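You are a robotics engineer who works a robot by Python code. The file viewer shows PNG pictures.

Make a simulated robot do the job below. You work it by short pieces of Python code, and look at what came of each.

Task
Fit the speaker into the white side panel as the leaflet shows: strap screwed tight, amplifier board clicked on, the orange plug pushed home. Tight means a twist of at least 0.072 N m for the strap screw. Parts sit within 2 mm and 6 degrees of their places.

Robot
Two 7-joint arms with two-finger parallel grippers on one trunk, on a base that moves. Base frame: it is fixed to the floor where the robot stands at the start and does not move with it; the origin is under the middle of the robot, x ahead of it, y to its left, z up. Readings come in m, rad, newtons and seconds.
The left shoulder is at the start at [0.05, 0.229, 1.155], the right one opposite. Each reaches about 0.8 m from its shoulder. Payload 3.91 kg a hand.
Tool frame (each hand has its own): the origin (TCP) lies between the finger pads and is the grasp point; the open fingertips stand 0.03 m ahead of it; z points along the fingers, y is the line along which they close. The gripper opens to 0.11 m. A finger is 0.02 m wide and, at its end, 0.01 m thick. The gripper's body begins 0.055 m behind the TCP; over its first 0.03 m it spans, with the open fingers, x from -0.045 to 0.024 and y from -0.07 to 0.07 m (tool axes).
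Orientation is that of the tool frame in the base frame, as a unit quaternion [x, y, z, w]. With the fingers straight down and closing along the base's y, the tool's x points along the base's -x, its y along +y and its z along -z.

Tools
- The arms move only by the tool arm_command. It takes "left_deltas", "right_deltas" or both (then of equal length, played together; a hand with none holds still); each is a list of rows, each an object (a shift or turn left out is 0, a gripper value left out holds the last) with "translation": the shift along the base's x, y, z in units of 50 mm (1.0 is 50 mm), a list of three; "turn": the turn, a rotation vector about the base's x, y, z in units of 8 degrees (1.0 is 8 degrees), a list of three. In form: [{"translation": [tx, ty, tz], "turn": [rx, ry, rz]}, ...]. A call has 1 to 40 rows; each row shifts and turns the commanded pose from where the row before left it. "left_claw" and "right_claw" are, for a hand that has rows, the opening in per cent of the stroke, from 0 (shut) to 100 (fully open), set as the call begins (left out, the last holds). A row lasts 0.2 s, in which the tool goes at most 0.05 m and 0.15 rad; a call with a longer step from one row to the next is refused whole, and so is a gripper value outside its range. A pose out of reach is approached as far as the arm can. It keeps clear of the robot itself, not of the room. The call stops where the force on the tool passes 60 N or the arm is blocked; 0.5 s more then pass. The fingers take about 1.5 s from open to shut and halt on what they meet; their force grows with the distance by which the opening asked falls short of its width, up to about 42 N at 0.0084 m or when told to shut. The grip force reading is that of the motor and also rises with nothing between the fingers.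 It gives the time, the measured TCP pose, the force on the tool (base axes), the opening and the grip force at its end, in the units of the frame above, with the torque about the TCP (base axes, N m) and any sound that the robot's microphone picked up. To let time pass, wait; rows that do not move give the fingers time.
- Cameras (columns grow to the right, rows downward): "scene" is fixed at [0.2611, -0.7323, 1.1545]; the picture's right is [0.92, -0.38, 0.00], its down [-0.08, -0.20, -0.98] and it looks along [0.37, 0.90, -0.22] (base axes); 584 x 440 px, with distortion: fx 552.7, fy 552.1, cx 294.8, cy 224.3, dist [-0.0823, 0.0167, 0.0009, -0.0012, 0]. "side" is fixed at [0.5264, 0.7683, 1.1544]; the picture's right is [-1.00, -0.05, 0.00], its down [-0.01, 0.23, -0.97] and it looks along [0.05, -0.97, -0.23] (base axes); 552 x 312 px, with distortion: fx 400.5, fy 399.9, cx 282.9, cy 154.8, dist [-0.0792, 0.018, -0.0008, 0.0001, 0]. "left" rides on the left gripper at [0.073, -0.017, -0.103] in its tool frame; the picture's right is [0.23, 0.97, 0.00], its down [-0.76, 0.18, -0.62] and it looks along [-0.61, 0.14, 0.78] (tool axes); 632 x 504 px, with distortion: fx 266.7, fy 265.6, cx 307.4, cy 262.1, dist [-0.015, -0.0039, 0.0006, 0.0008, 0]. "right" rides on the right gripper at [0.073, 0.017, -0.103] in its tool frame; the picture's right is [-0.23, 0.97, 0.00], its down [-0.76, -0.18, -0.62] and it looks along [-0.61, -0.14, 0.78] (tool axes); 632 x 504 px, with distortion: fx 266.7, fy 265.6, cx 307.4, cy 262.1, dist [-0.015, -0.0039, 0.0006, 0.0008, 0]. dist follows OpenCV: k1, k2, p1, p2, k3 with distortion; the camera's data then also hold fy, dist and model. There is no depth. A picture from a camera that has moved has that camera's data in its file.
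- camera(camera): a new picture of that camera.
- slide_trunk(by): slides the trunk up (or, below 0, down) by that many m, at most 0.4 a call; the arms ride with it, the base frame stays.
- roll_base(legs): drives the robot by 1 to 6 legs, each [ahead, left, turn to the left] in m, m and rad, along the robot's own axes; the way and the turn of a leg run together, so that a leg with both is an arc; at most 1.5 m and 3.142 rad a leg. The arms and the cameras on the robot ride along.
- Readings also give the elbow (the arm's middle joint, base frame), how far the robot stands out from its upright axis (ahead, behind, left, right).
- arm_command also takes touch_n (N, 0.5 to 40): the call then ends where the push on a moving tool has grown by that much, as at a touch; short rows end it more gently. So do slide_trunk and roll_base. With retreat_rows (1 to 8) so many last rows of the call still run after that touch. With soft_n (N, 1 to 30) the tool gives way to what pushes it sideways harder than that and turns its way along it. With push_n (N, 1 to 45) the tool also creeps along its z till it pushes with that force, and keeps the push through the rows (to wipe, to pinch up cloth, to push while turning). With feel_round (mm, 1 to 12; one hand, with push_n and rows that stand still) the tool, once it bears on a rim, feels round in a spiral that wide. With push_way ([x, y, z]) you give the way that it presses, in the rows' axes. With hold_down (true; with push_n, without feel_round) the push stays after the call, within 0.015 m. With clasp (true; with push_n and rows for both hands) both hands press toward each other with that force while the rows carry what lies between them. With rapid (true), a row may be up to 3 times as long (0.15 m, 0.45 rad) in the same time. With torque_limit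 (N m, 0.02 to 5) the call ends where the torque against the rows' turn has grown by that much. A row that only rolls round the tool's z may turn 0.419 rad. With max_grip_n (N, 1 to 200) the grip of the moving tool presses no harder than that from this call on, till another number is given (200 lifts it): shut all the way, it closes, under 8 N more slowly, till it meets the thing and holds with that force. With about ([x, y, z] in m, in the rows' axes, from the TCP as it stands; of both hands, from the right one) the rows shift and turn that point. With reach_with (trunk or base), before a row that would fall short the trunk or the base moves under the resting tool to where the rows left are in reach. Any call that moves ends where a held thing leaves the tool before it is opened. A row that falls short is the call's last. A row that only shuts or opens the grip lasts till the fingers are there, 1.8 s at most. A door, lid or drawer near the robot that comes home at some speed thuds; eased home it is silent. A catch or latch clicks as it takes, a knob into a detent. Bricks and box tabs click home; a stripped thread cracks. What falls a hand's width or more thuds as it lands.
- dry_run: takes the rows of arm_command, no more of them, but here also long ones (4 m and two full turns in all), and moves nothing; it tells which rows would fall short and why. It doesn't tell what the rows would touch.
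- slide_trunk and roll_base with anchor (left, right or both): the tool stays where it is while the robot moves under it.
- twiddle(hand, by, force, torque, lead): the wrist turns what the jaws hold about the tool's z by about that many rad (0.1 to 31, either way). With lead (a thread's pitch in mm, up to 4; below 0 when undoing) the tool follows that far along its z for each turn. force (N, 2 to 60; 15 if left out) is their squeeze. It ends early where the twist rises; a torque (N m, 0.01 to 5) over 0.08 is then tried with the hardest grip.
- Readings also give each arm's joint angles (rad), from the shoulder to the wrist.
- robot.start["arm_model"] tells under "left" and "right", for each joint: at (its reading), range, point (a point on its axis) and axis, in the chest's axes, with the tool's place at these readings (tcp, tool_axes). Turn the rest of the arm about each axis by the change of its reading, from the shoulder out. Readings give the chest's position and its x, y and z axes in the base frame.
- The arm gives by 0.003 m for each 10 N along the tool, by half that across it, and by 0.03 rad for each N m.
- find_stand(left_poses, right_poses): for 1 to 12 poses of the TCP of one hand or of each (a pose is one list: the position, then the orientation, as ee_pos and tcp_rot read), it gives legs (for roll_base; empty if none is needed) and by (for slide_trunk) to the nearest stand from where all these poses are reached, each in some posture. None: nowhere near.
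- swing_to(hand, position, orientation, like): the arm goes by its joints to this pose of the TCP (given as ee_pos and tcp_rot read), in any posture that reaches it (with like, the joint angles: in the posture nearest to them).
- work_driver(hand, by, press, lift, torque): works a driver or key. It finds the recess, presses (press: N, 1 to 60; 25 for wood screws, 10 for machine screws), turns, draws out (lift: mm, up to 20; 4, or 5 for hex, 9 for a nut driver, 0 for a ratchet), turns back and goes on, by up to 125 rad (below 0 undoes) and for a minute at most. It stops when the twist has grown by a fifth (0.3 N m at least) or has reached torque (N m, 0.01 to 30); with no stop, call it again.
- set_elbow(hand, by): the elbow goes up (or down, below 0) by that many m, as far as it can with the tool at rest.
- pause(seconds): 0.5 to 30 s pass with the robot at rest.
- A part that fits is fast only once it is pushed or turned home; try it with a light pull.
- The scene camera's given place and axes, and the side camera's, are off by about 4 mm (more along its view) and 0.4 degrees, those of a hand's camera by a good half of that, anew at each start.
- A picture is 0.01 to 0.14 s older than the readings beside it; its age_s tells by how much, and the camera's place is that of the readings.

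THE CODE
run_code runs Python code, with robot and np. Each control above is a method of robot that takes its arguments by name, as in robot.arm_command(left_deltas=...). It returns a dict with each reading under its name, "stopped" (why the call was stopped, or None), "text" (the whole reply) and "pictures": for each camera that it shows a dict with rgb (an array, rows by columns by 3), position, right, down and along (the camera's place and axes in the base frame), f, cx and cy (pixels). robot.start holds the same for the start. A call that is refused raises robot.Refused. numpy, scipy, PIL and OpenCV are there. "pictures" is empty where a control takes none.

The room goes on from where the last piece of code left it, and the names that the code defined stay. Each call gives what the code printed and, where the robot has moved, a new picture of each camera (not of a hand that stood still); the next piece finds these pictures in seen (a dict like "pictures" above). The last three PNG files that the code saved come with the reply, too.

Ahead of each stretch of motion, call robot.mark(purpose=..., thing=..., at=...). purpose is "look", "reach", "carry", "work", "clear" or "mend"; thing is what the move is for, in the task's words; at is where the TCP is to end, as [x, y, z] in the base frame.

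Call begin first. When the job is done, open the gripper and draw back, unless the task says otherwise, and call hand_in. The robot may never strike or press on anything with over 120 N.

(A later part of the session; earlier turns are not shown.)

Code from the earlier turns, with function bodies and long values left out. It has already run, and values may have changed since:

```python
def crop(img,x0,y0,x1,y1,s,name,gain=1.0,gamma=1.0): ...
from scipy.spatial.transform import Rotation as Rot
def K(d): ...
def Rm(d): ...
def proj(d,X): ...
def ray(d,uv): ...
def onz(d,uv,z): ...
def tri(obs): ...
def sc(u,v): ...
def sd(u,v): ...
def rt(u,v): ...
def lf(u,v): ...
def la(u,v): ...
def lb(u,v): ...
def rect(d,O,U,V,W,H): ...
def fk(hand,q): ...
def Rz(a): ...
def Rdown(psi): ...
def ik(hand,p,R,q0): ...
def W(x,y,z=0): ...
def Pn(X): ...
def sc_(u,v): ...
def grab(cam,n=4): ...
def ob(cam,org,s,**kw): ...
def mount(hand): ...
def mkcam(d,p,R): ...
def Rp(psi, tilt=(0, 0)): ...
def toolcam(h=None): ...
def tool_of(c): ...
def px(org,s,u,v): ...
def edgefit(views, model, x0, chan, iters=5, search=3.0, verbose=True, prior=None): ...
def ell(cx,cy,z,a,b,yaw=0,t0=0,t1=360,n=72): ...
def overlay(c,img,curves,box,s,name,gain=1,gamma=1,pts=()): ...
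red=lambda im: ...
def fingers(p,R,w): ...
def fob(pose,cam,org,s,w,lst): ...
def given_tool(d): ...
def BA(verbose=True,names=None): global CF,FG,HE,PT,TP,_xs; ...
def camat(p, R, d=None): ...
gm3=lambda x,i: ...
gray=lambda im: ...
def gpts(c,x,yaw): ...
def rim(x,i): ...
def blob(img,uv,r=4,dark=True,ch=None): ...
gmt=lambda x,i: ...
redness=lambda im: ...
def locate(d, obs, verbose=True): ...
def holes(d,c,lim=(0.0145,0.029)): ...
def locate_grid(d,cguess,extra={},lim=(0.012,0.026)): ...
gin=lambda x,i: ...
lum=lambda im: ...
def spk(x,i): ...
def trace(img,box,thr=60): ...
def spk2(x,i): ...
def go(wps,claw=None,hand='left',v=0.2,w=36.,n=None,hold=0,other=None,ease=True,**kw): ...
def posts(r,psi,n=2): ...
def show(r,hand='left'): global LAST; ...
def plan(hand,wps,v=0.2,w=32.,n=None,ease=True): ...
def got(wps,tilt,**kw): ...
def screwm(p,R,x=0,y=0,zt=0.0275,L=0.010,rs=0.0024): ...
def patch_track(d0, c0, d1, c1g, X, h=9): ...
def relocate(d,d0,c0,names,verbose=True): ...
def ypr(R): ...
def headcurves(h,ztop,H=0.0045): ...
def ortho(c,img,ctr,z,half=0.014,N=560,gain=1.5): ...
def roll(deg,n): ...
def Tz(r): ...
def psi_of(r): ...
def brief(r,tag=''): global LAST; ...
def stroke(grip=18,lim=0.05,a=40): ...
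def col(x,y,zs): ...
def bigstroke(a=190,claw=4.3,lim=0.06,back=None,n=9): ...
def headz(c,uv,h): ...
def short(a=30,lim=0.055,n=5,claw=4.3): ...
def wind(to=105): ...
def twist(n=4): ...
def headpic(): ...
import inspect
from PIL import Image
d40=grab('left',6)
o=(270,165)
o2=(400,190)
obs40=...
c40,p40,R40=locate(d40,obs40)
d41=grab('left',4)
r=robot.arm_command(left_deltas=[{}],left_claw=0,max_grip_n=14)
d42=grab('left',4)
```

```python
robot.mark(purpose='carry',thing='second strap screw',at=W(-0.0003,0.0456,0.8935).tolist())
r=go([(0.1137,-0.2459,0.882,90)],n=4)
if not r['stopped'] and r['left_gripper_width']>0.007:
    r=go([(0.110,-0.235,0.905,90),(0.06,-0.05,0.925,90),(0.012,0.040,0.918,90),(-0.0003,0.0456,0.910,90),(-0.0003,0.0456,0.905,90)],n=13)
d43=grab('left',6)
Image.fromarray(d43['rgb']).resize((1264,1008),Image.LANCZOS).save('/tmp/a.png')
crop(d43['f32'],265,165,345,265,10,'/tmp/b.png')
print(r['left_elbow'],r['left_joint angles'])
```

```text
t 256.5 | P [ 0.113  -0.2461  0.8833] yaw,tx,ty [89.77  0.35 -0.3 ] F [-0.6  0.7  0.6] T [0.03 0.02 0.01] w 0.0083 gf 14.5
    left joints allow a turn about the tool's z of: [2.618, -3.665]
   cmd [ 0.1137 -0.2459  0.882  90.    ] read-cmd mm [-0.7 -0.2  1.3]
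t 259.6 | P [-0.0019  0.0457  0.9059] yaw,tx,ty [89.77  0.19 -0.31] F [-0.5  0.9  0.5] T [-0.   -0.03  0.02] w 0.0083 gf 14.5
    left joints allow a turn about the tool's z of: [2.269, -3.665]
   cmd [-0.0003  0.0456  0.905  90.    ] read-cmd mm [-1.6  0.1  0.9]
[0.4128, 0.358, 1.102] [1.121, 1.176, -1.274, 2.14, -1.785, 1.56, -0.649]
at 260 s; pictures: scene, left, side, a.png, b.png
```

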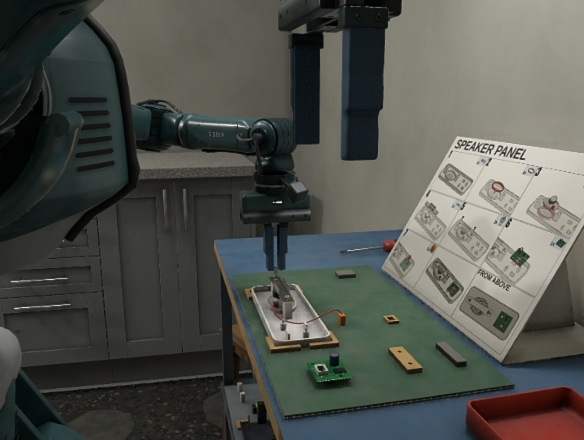

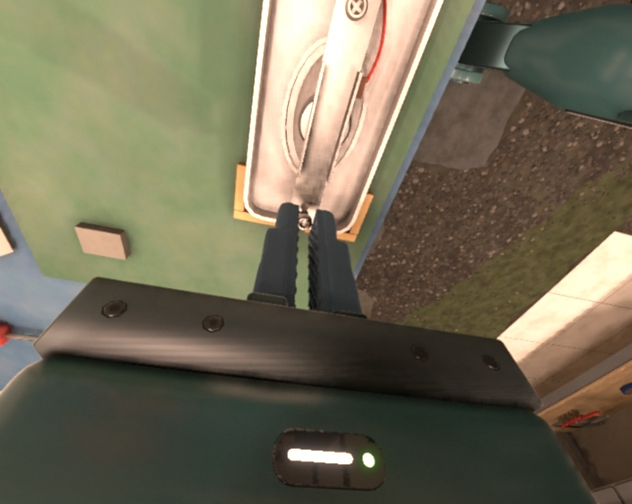

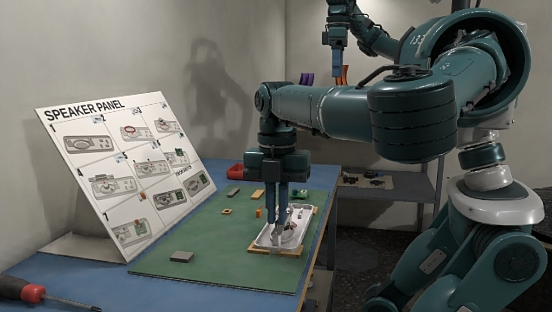

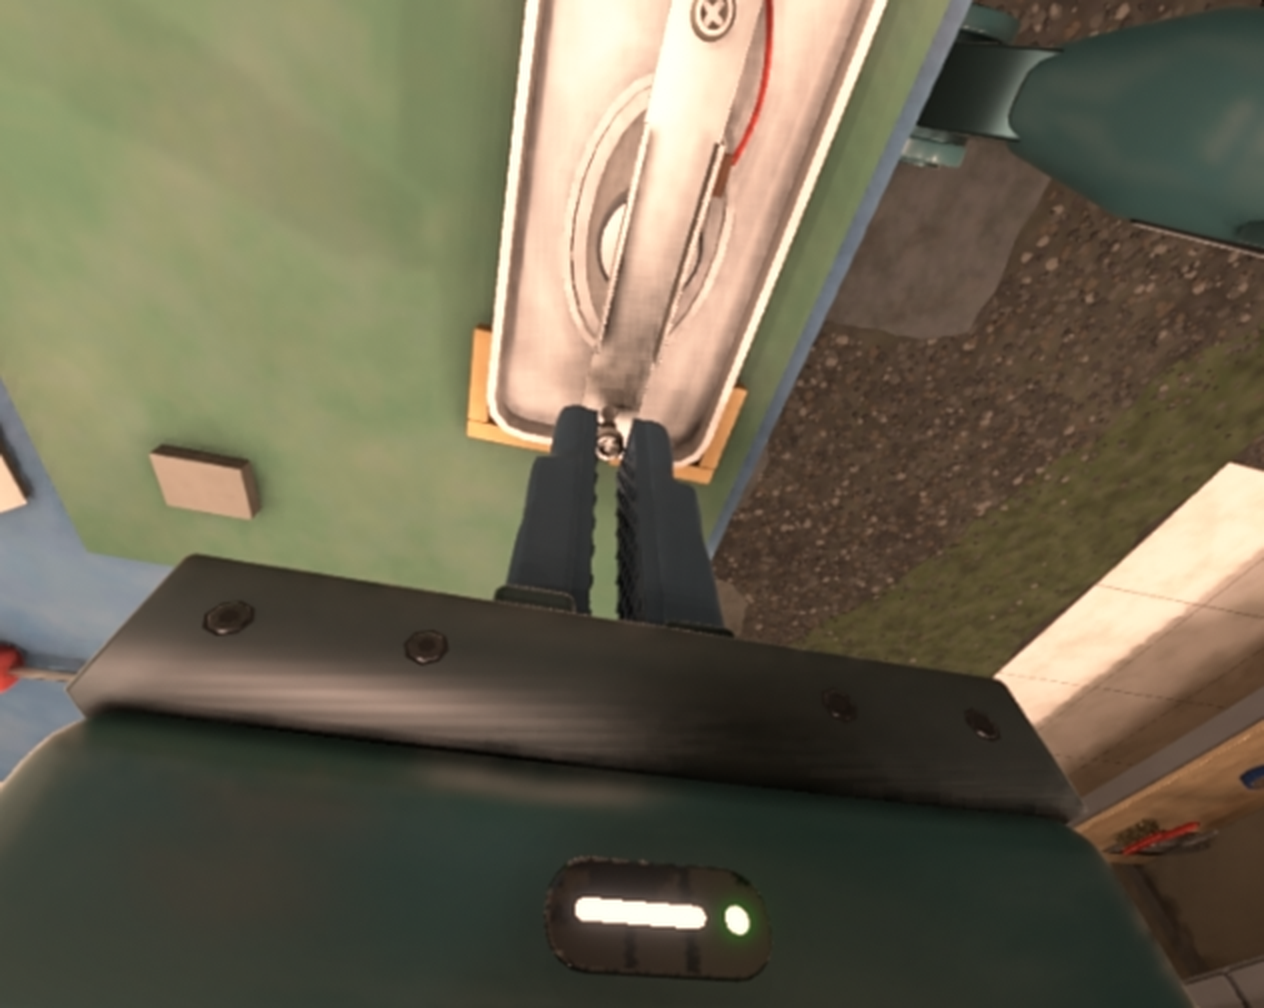

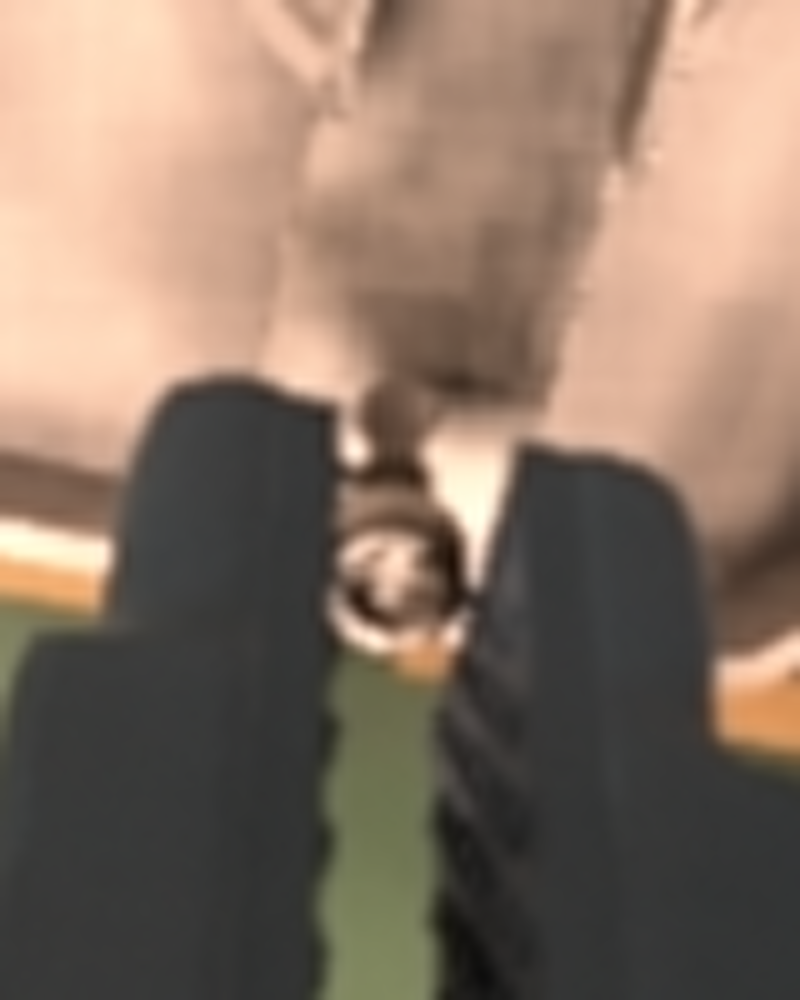

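```python
crop(d43['f32'],225,150,385,255,7,'/tmp/a.png')
crop(d43['f32'],325,0,395,50,12,'/tmp/b.png')
cg=camat(Pn(d43['tcp']),Rot.from_quat(d43['quat']).as_matrix())
for k in ('nestNL','nestFL','nFLb','nFLc','gA','gB','gC','gD','postL','postR'): print(k,np.round((proj(cg,PT[k])[0]-[225,150]+.5)*7-.5,0),np.round(proj(cg,PT[k])[0],1))
o=(265,165)
print(Pn(onz(cg,px(o,10,396,418),0.857)), Pn(d43['tcp']))
```

```text
nestNL [893. 637.] [352.2 240.5]
nestFL [ 50. 468.] [231.7 216.5]
nFLb [81. 94.] [236.2 163. ]
nFLc [138. 114.] [244.2 165.9]
gA [-815.  888.] [108.2 276.5]
gB [-973.  378.] [ 85.6 203.6]
gC [-1082.   624.] [ 70.  238.8]
gD [-693.  693.] [125.6 248.5]
postL [545. 384.] [302.4 204.4]
postR [  887. -1008.] [351.2   5.5]
[-0.0017  0.0458  0.857 ] [-0.0019  0.0457  0.9059]
at 260 s; pictures: a.png, b.png
```

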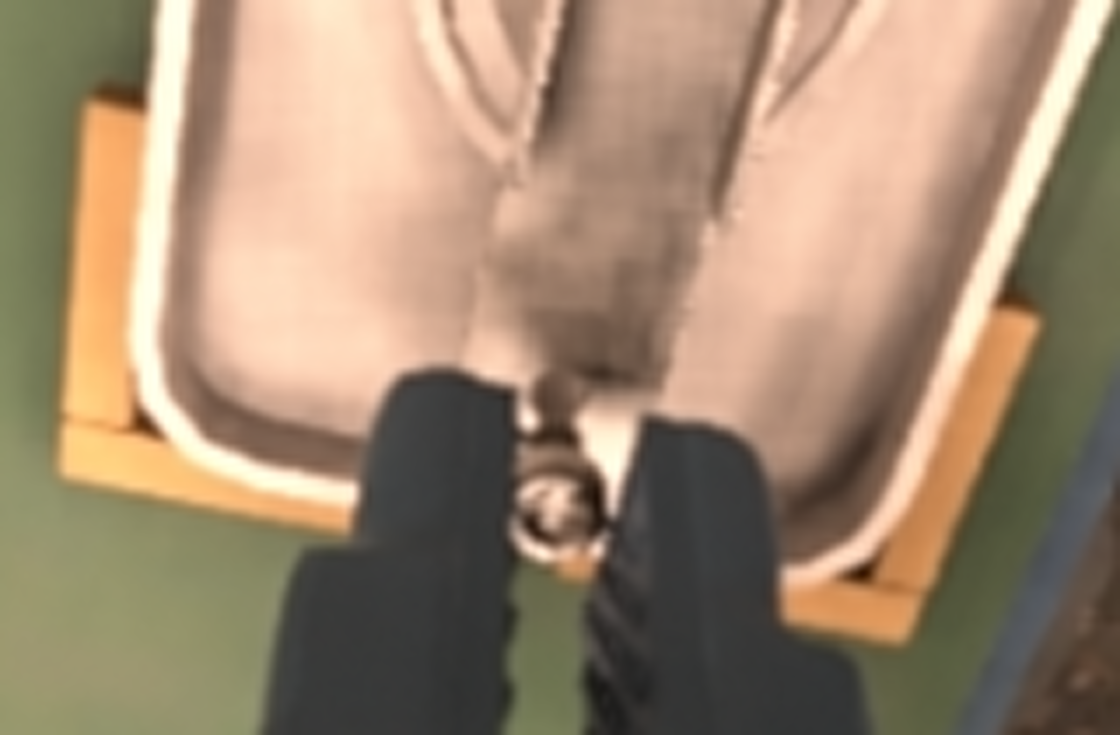

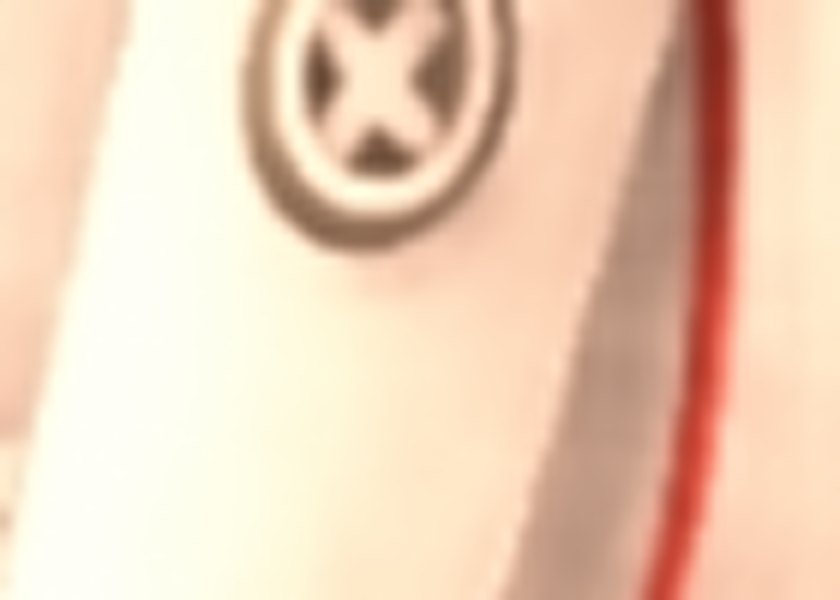

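```python
o3=(225,150)
c43,p43,R43=locate(d43,{'nestNL':px(o3,7,908,646),'nestFL':px(o3,7,57,473),'nFLb':px(o3,7,84,100)})
print('hole',Pn(onz(c43,px(o,10,396,418),0.857)))
print('scr1',Pn(onz(c43,px((325,0),12,385,78),0.8615)))
hd=px(o,10,398,582); 
for zt in (0.0275,0.028,0.0285): print('head',Pn(onz(c43,hd,p43[2]-zt)))
overlay(c43,d43['f32'],[ell(-0.0003,0.0456,0.857,.0028,.0028,n=16)]+screwm(W(*p43),R43,zt=0.028),(285,190,325,240),20,'/tmp/a.png')
crop(d43['f32'],285,190,325,240,20,'/tmp/b.png',gamma=0.8)
```

```text
tool [-0.0007  0.046   0.9039] [89.7852  0.266  -0.2477] res [[-0.4, -0.2], [-0.1, 0.4], [0.6, -0.2]]
hole [-0.0004  0.0452  0.857 ]
scr1 [-0.001  -0.0476  0.8615]
head [-0.0008  0.0454  0.8764]
head [-0.0009  0.0457  0.8759]
head [-0.0009  0.046   0.8754]
at 260 s; pictures: a.png, b.png
```

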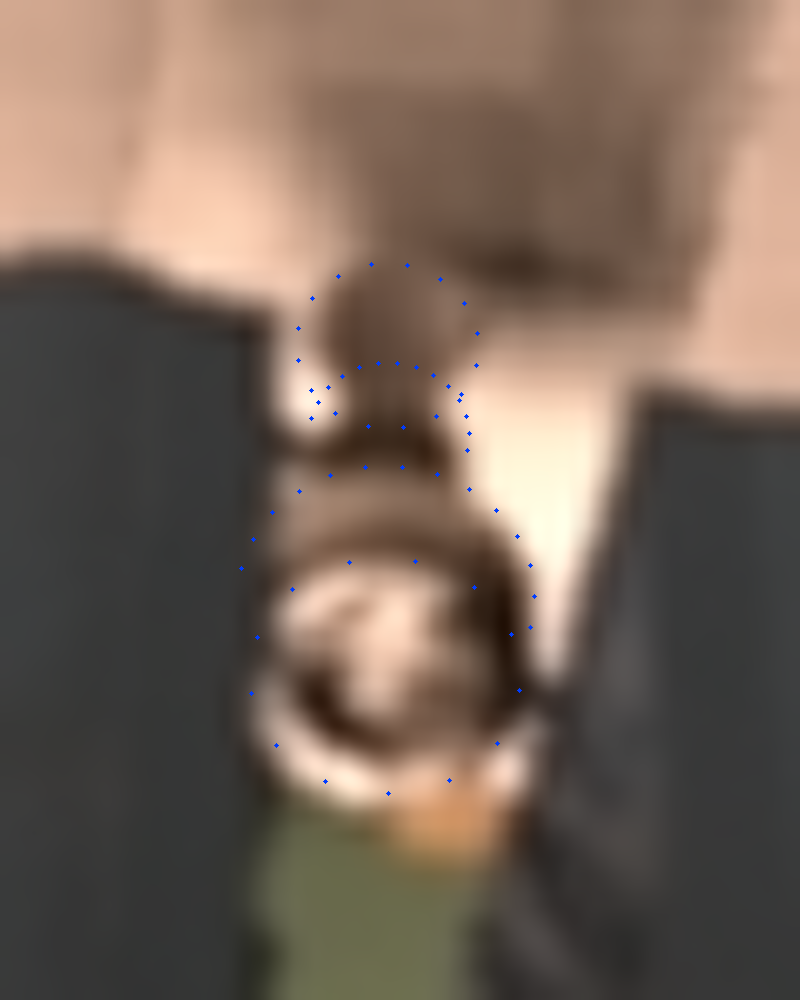

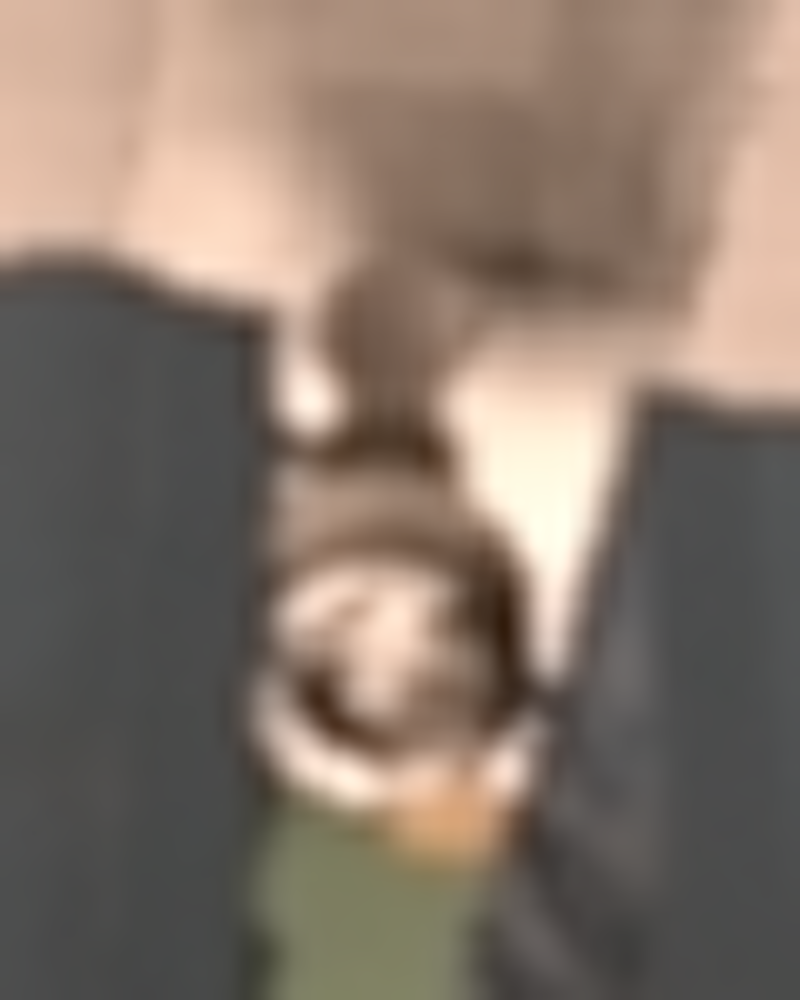

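```python
r=go([(0.0001,0.0451,0.9005,90),(0.0001,0.0451,0.8915,90)],n=8,ease=False,touch_n=3)
d44=grab('left',6)
crop(d44['f32'],285,190,325,240,20,'/tmp/b.png',gamma=0.8)
crop(d44['f32'],215,150,395,265,6,'/tmp/a.png')
```

```text
t 261.5 | P [-0.0003  0.045   0.8919] yaw,tx,ty [89.77  0.42 -0.21] F [-0.3  0.1  0.9] T [0.   0.04 0.  ] w 0.0083 gf 14.4
    left joints allow a turn about the tool's z of: [2.269, -3.665]
   cmd [ 0.0001  0.0451  0.8915 90.    ] read-cmd mm [-0.4 -0.1  0.4]
at 261 s; pictures: scene, left, side, b.png, a.png
```

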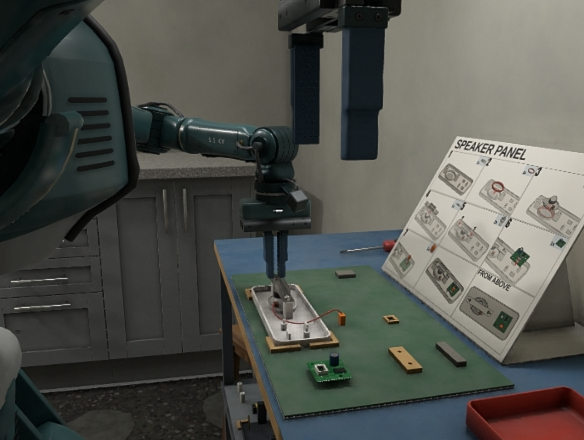

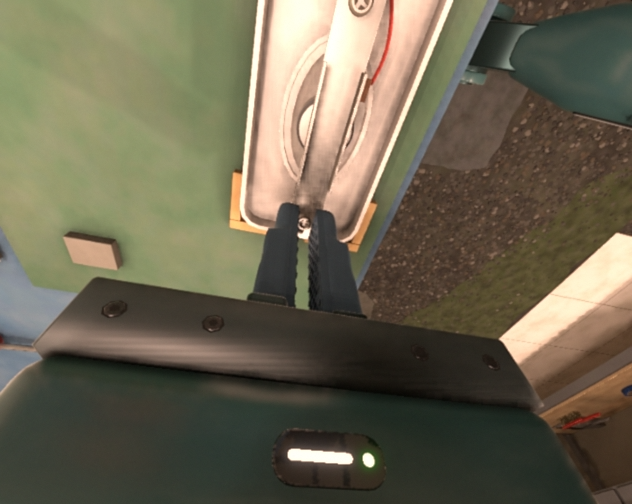

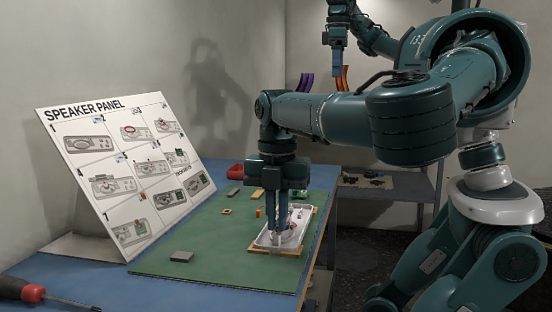

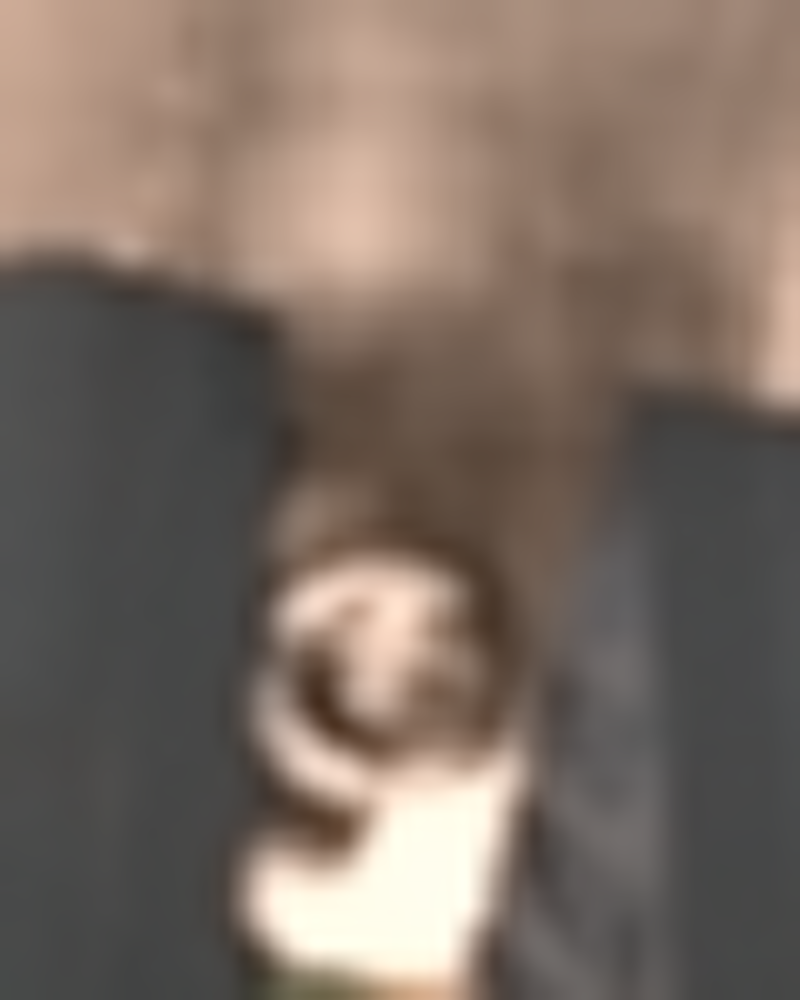

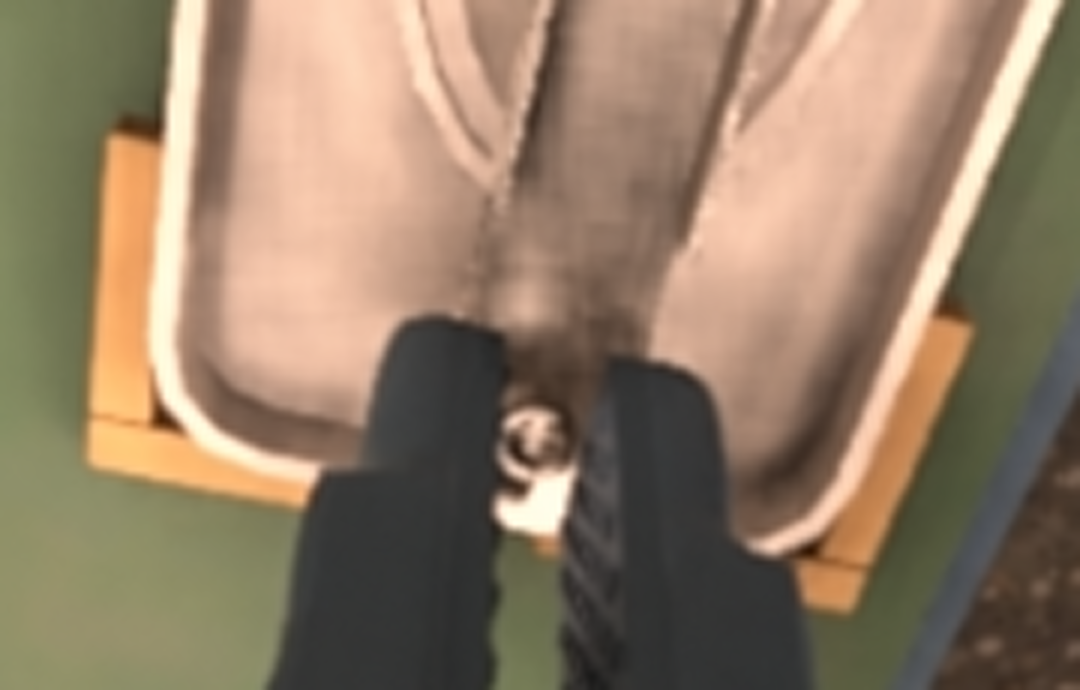

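```python
o4=(215,150)
c44,p44,R44=locate(d44,{'nestNL':px(o4,6,852,615),'nestFL':px(o4,6,85,464),'nFLb':px(o4,6,107,134)})
print('scr1',Pn(onz(c44,[361.5,1.5],0.8615)))
for k,dd in [(k,globals()[k]) for k in ['d%d'%i for i in range(16,33)]]:
    try: print(k,np.round(Pn(dd['tcp']),4),round(ypr(Rot.from_quat(dd['quat']).as_matrix())[0],1),dd['w'])
    except Exception as e: print(k,e)
for c in ('scene','side'):
    dd=grab(c,8); globals()['f44'+c]=dd
uv=proj(CF['side'],W(0,0.0455,0.86))[0].astype(int); crop(f44side['f32'],uv[0]-25,uv[1]-25,uv[0]+25,uv[1]+25,18,'/tmp/a.png',gamma=0.8)
uv=proj(CF['scene'],W(0,0.0455,0.86))[0].astype(int); crop(f44scene['f32'],uv[0]-25,uv[1]-25,uv[0]+25,uv[1]+25,18,'/tmp/b.png',gamma=0.7)
```

```text
tool [-0.0006  0.0455  0.8908] [89.7898  0.3586 -0.2594] res [[-0.4, -0.1], [-0.1, 0.4], [0.5, -0.3]]
scr1 [-0.0007 -0.048   0.8615]
d16 [ 0.114  -0.2116  0.8677] 89.8 0.0082
d17 [-0.     -0.0491  0.9075] 89.9 0.0082
d18 [-0.0007 -0.0487  0.9006] 89.9 0.0082
d19 [-0.0008 -0.0484  0.8941] 89.9 0.0082
d20 [-0.0008 -0.0484  0.894 ] 89.9 0.0082
d21 [-0.0009 -0.0498  0.8927] 88.2 0.0148
d22 [-0.0009 -0.049   0.8918] 85.7 0.0148
d23 [-0.0011 -0.0493  0.8888] 94.6 0.0148
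d24 [-0.0007 -0.0486  0.8899] 149.9 0.0153
d25 [-0.0005 -0.0485  0.8903] 72.4 0.0079
d26 [-0.001  -0.0475  0.8898] 90.1 0.0138
d27 [-0.0011 -0.0477  0.8917] -175.0 0.0133
d28 [-0.0013 -0.0481  0.8918] -174.5 0.0135
d29 [-0.0004 -0.0492  0.8917] 107.4 0.0134
d30 [-0.0013 -0.0496  0.8913] 97.7 0.004
d31 [-0.0003 -0.0482  0.8889] 75.2 0.0073
d32 [-0.0005 -0.0483  0.8886] 77.3 0.0076
at 261 s; pictures: a.png, b.png
```

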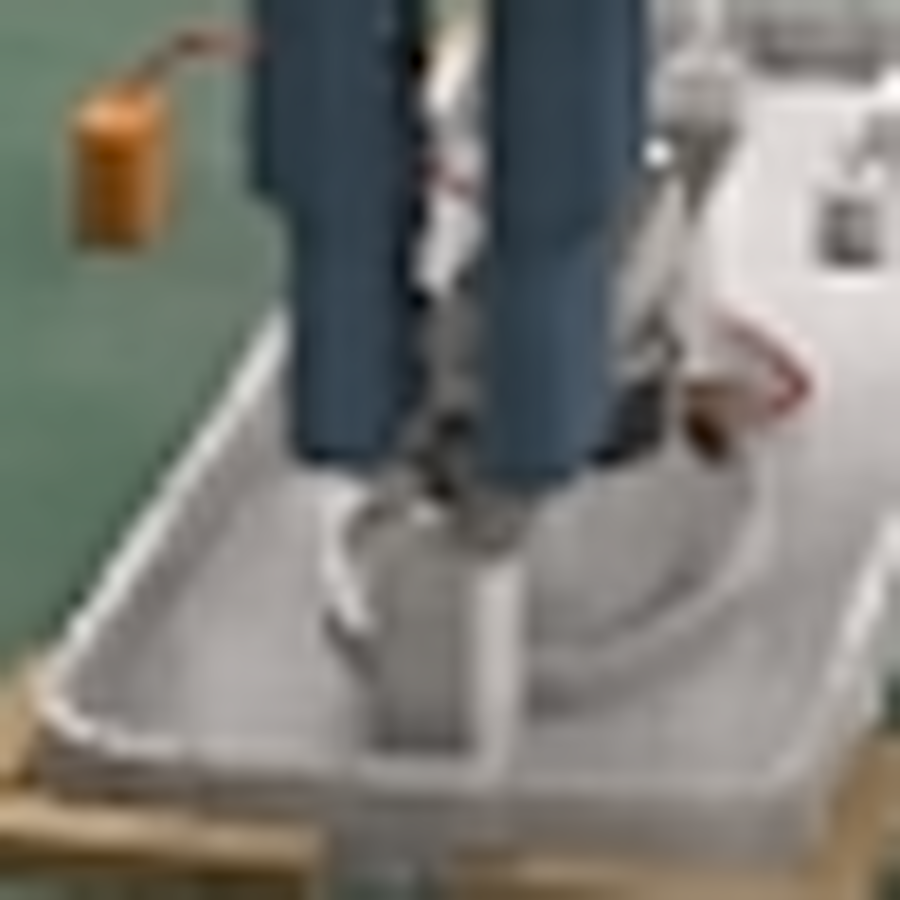

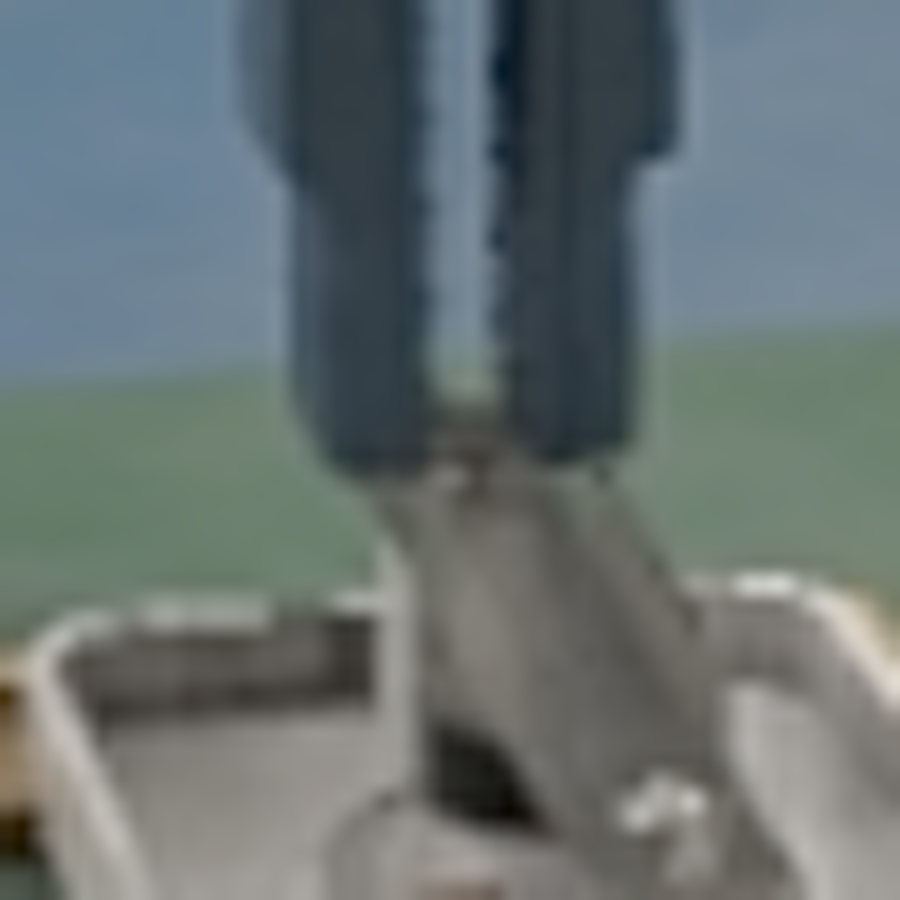

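```python
r=go([(0.0001,0.0451,0.8893,90)],n=4,ease=False,touch_n=2.5,hold=2)
print(r.get('left_mean force'))
d45=grab('left',6)
crop(d45['f32'],285,190,325,240,20,'/tmp/b.png',gamma=0.8)
crop(d45['f32'],215,150,395,265,6,'/tmp/a.png')
```

```text
t 262.5 | P [-0.0003  0.045   0.8919] yaw,tx,ty [89.77  0.42 -0.21] F [-1.2 -0.2  0.6] T [ 0.03  0.01 -0.04] w 0.0083 gf 15.3
    left joints allow a turn about the tool's z of: [2.269, -3.665] / stopped in row 3 (left hand): the force on the tool changed by as much as was asked; the commanded pose now lies on the row's line, as far along as the tool got
   cmd on line [0.0001 0.0451 0.8915]
None
at 262 s; pictures: scene, side, b.png, a.png
```

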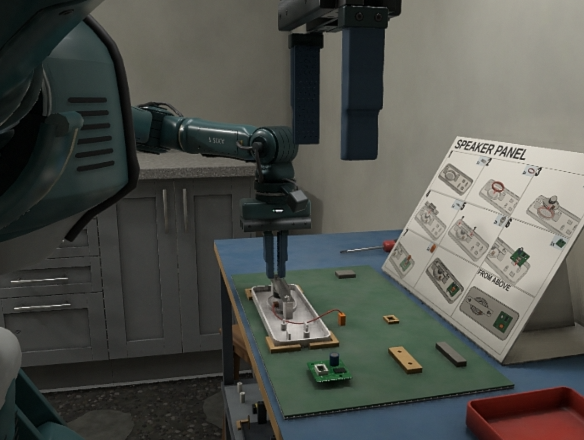

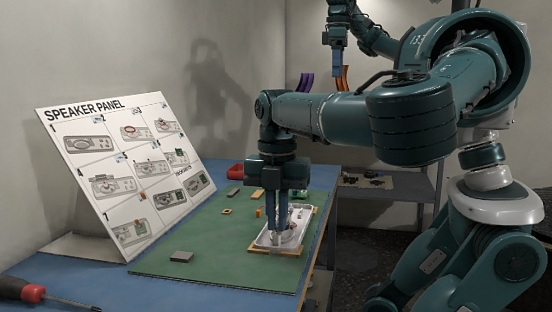

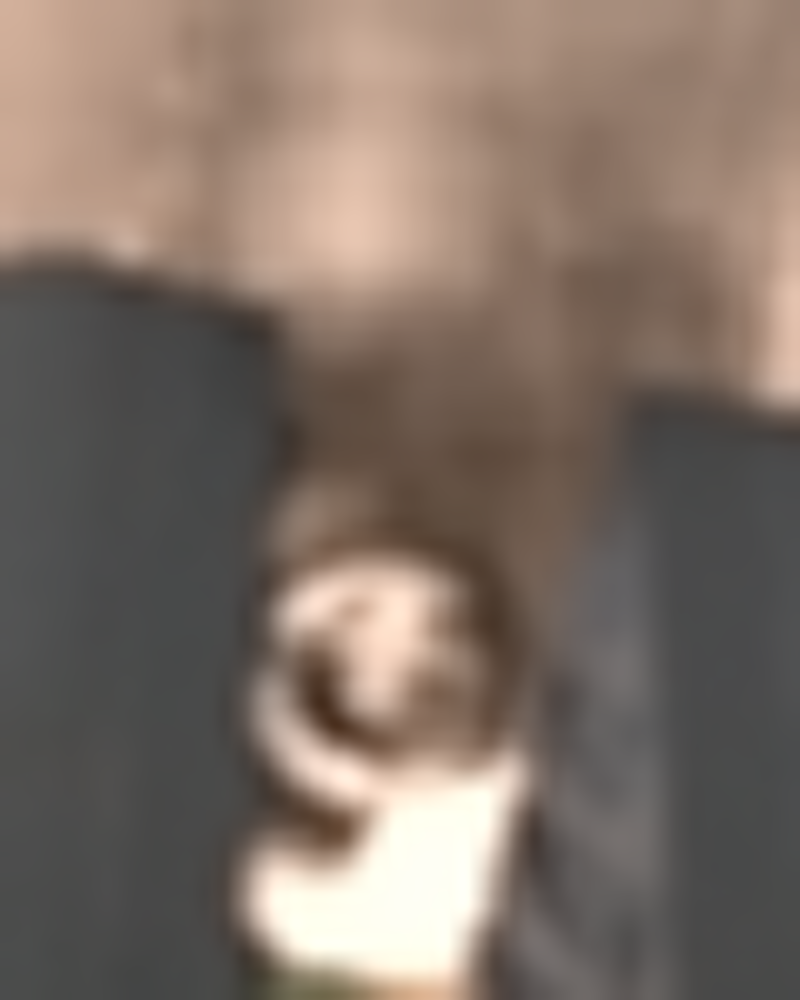

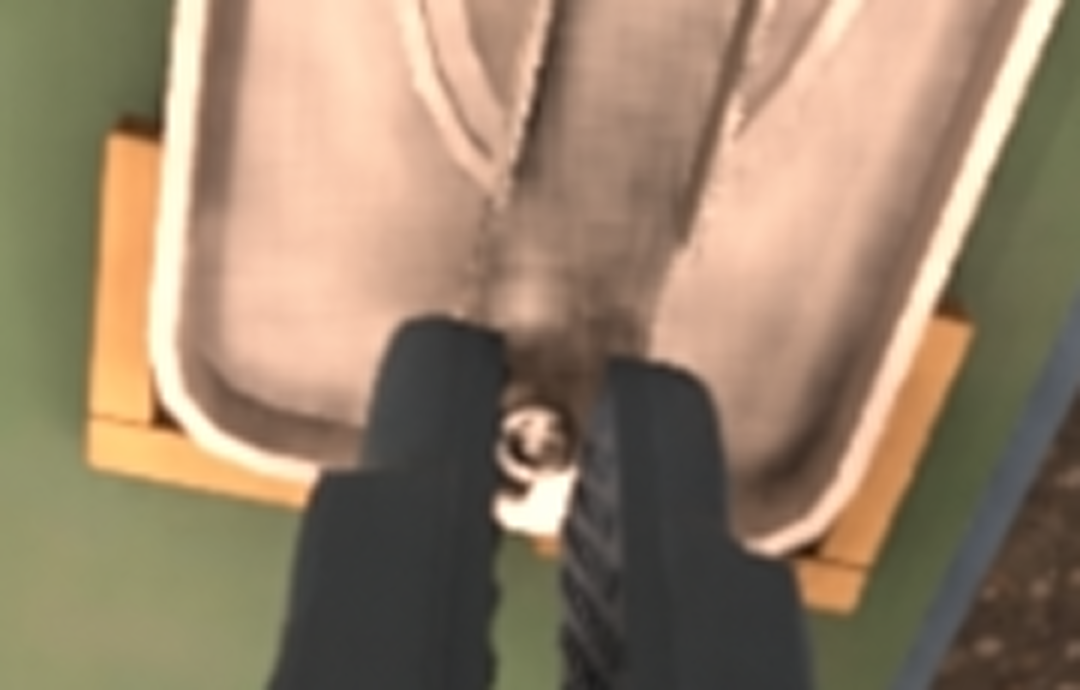

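```python
crop(d44['f32'],15,215,135,300,8,'/tmp/a.png')
crop(d44['f32'],300,0,400,110,9,'/tmp/b.png')
crop(d43['f32'],25,205,145,290,8,'/tmp/c.png')
for k in ('gA','gB','gC','gD','matFL'): print(k,np.round((proj(c44,PT[k])[0]-[15,215]+.5)*8-.5,0),np.round((proj(c43,PT[k])[0]-[25,205]+.5)*8-.5,0))
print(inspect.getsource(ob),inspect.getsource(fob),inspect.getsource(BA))
```

```text
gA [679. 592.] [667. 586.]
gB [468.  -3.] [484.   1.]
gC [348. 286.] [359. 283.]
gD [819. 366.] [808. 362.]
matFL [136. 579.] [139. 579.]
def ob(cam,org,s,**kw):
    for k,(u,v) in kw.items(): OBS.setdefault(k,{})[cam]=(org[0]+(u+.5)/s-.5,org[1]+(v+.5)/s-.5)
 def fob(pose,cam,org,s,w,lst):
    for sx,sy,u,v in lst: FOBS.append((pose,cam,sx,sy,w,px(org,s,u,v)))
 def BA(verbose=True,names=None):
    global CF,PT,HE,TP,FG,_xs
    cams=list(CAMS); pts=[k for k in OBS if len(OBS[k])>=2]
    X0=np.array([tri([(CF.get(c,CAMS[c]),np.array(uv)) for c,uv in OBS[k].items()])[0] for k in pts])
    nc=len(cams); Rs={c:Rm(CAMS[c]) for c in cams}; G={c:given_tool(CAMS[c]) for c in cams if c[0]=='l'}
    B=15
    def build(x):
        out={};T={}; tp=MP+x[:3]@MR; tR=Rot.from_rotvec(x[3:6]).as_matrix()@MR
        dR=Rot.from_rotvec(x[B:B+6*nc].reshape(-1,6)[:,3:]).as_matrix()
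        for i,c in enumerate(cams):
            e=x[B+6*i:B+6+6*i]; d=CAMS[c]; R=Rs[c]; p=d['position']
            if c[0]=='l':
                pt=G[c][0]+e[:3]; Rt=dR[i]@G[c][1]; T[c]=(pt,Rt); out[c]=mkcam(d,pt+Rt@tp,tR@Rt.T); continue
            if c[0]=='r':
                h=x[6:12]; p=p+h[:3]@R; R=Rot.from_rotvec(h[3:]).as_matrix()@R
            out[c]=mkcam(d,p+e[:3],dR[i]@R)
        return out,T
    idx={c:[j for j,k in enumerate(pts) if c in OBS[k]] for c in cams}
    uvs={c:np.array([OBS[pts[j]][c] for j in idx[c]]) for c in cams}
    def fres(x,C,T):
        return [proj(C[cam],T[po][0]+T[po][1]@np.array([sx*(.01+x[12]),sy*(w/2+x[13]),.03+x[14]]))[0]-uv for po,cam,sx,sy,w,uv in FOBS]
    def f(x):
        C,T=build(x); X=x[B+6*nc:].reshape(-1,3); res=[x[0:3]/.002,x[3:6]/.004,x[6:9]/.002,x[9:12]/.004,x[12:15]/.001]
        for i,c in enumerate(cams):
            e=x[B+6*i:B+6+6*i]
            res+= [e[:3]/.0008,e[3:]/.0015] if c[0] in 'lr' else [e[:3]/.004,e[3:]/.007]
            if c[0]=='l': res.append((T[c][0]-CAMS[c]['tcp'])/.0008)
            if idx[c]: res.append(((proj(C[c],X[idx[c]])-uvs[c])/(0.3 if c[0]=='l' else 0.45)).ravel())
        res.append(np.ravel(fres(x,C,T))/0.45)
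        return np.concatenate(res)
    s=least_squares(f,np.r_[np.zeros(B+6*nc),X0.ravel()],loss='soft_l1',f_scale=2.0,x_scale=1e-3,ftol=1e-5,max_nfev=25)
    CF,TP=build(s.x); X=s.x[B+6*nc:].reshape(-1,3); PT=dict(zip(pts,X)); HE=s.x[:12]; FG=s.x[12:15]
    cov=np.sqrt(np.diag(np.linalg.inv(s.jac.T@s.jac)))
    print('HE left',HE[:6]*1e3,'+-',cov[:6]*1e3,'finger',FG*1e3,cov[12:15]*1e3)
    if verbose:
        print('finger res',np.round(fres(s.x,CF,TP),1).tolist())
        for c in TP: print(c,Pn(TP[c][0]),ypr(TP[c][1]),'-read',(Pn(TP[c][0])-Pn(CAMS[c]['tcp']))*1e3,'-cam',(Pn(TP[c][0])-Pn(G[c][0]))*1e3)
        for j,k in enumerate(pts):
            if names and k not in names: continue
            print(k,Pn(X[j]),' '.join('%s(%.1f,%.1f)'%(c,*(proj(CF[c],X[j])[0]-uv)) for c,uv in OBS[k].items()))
at 262 s; pictures: a.png, b.png, c.png
```

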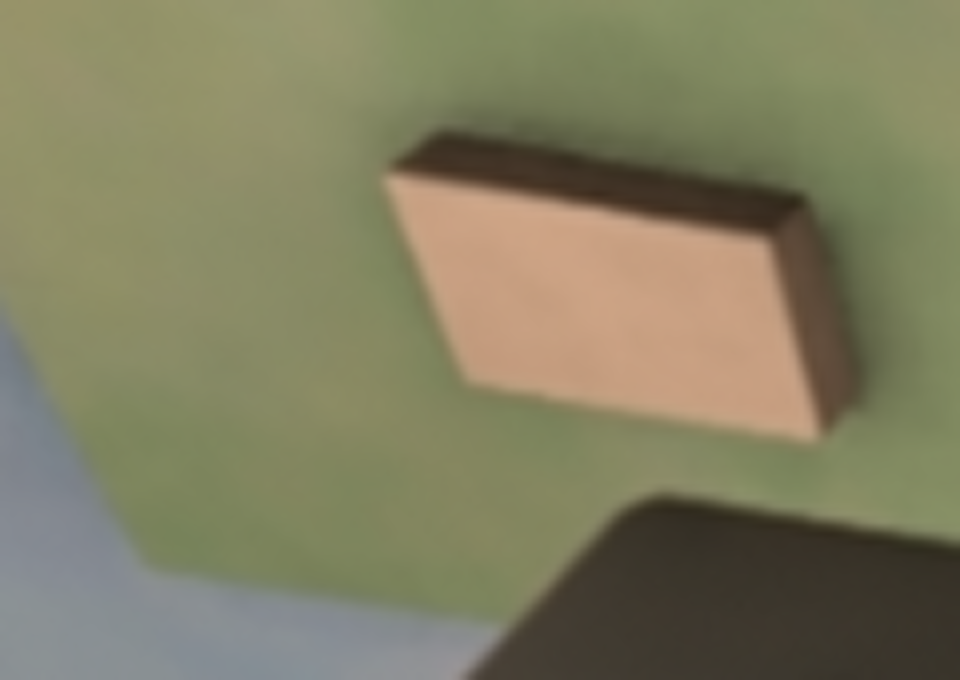

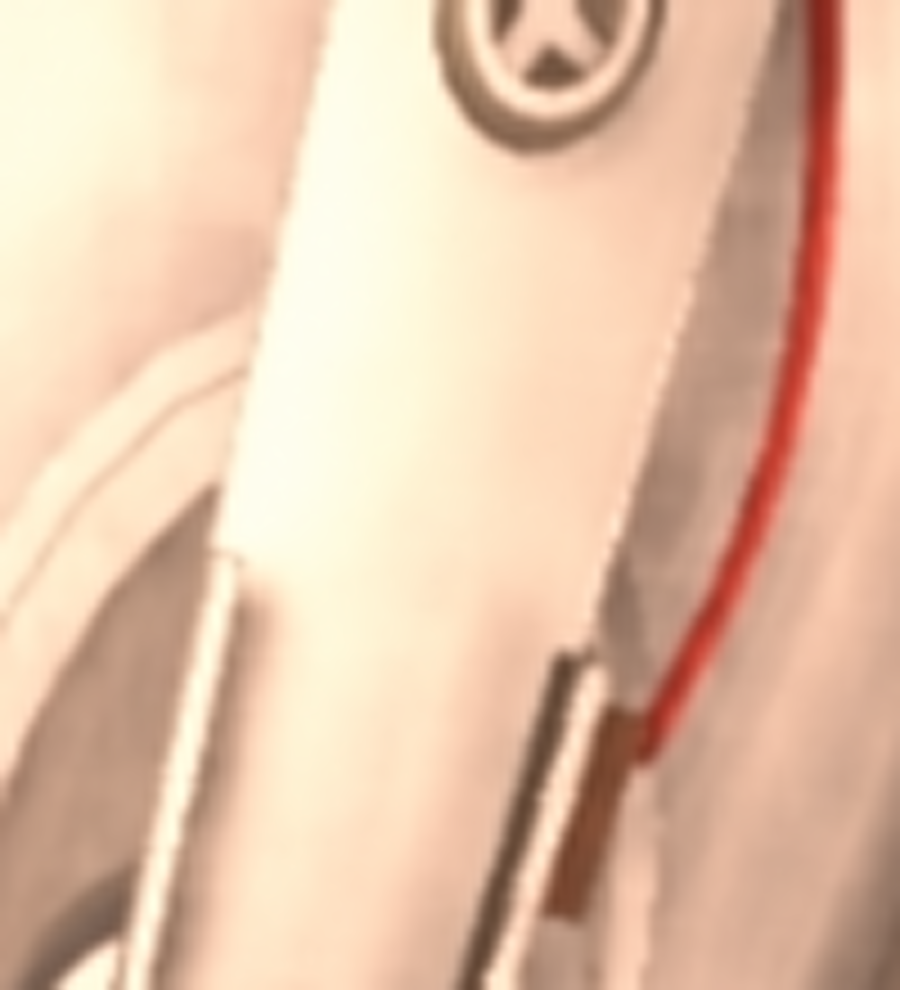

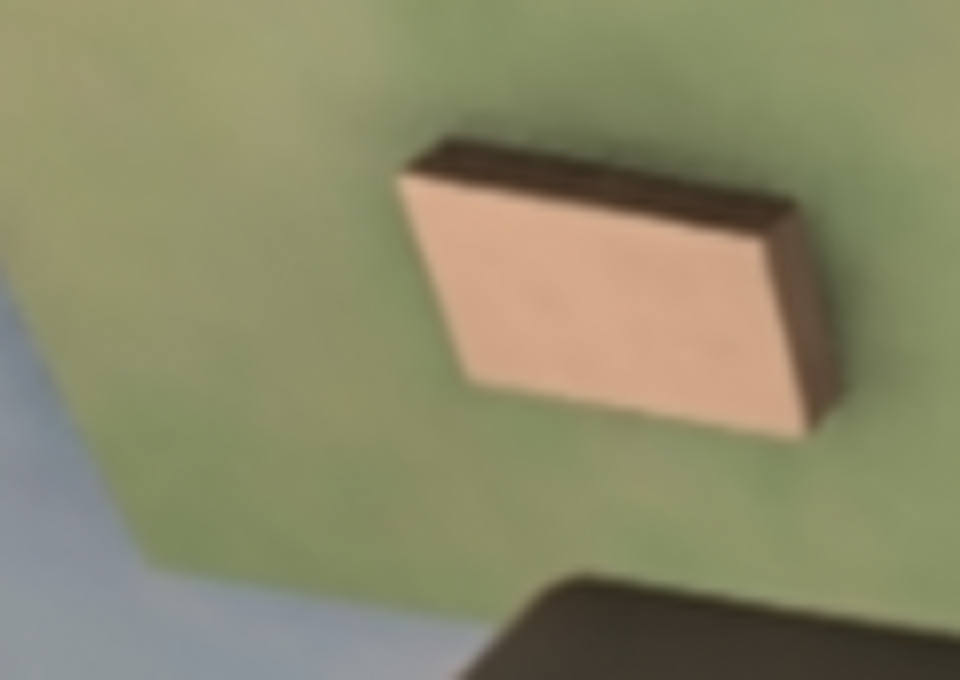

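```python
def fingers(p,R,w,th=0.01):
    out=[]
    for sy in (-1,1):
        for (a,b) in (((-.01,w/2),(.01,w/2)),((-.01,w/2+th),(.01,w/2+th)),((-.01,w/2),(-.01,w/2+th)),((.01,w/2),(.01,w/2+th))):
            t=np.linspace(0,1,7)[:,None]; q=np.array(a)*(1-t)+np.array(b)*t
            out.append(Pn(W(*p)+np.c_[q[:,0],sy*q[:,1],0.03+FG[2]+0*q[:,0]]@R.T))
    return out
print(FG)
for c,nm in (('side','a'),('scene','b')):
    uv=proj(CF[c],W(0,0.0455,0.86))[0].astype(int)
    overlay(CF[c],globals()['f44'+c]['f32'],fingers((-0.0004,0.0454,0.892),R44,0.0083),(uv[0]-16,uv[1]-14,uv[0]+16,uv[1]+14),30,f'/tmp/{nm}.png',gamma=0.75)
```

```text
[-0.0004  0.0009 -0.0005]
at 262 s; pictures: a.png, b.png
```

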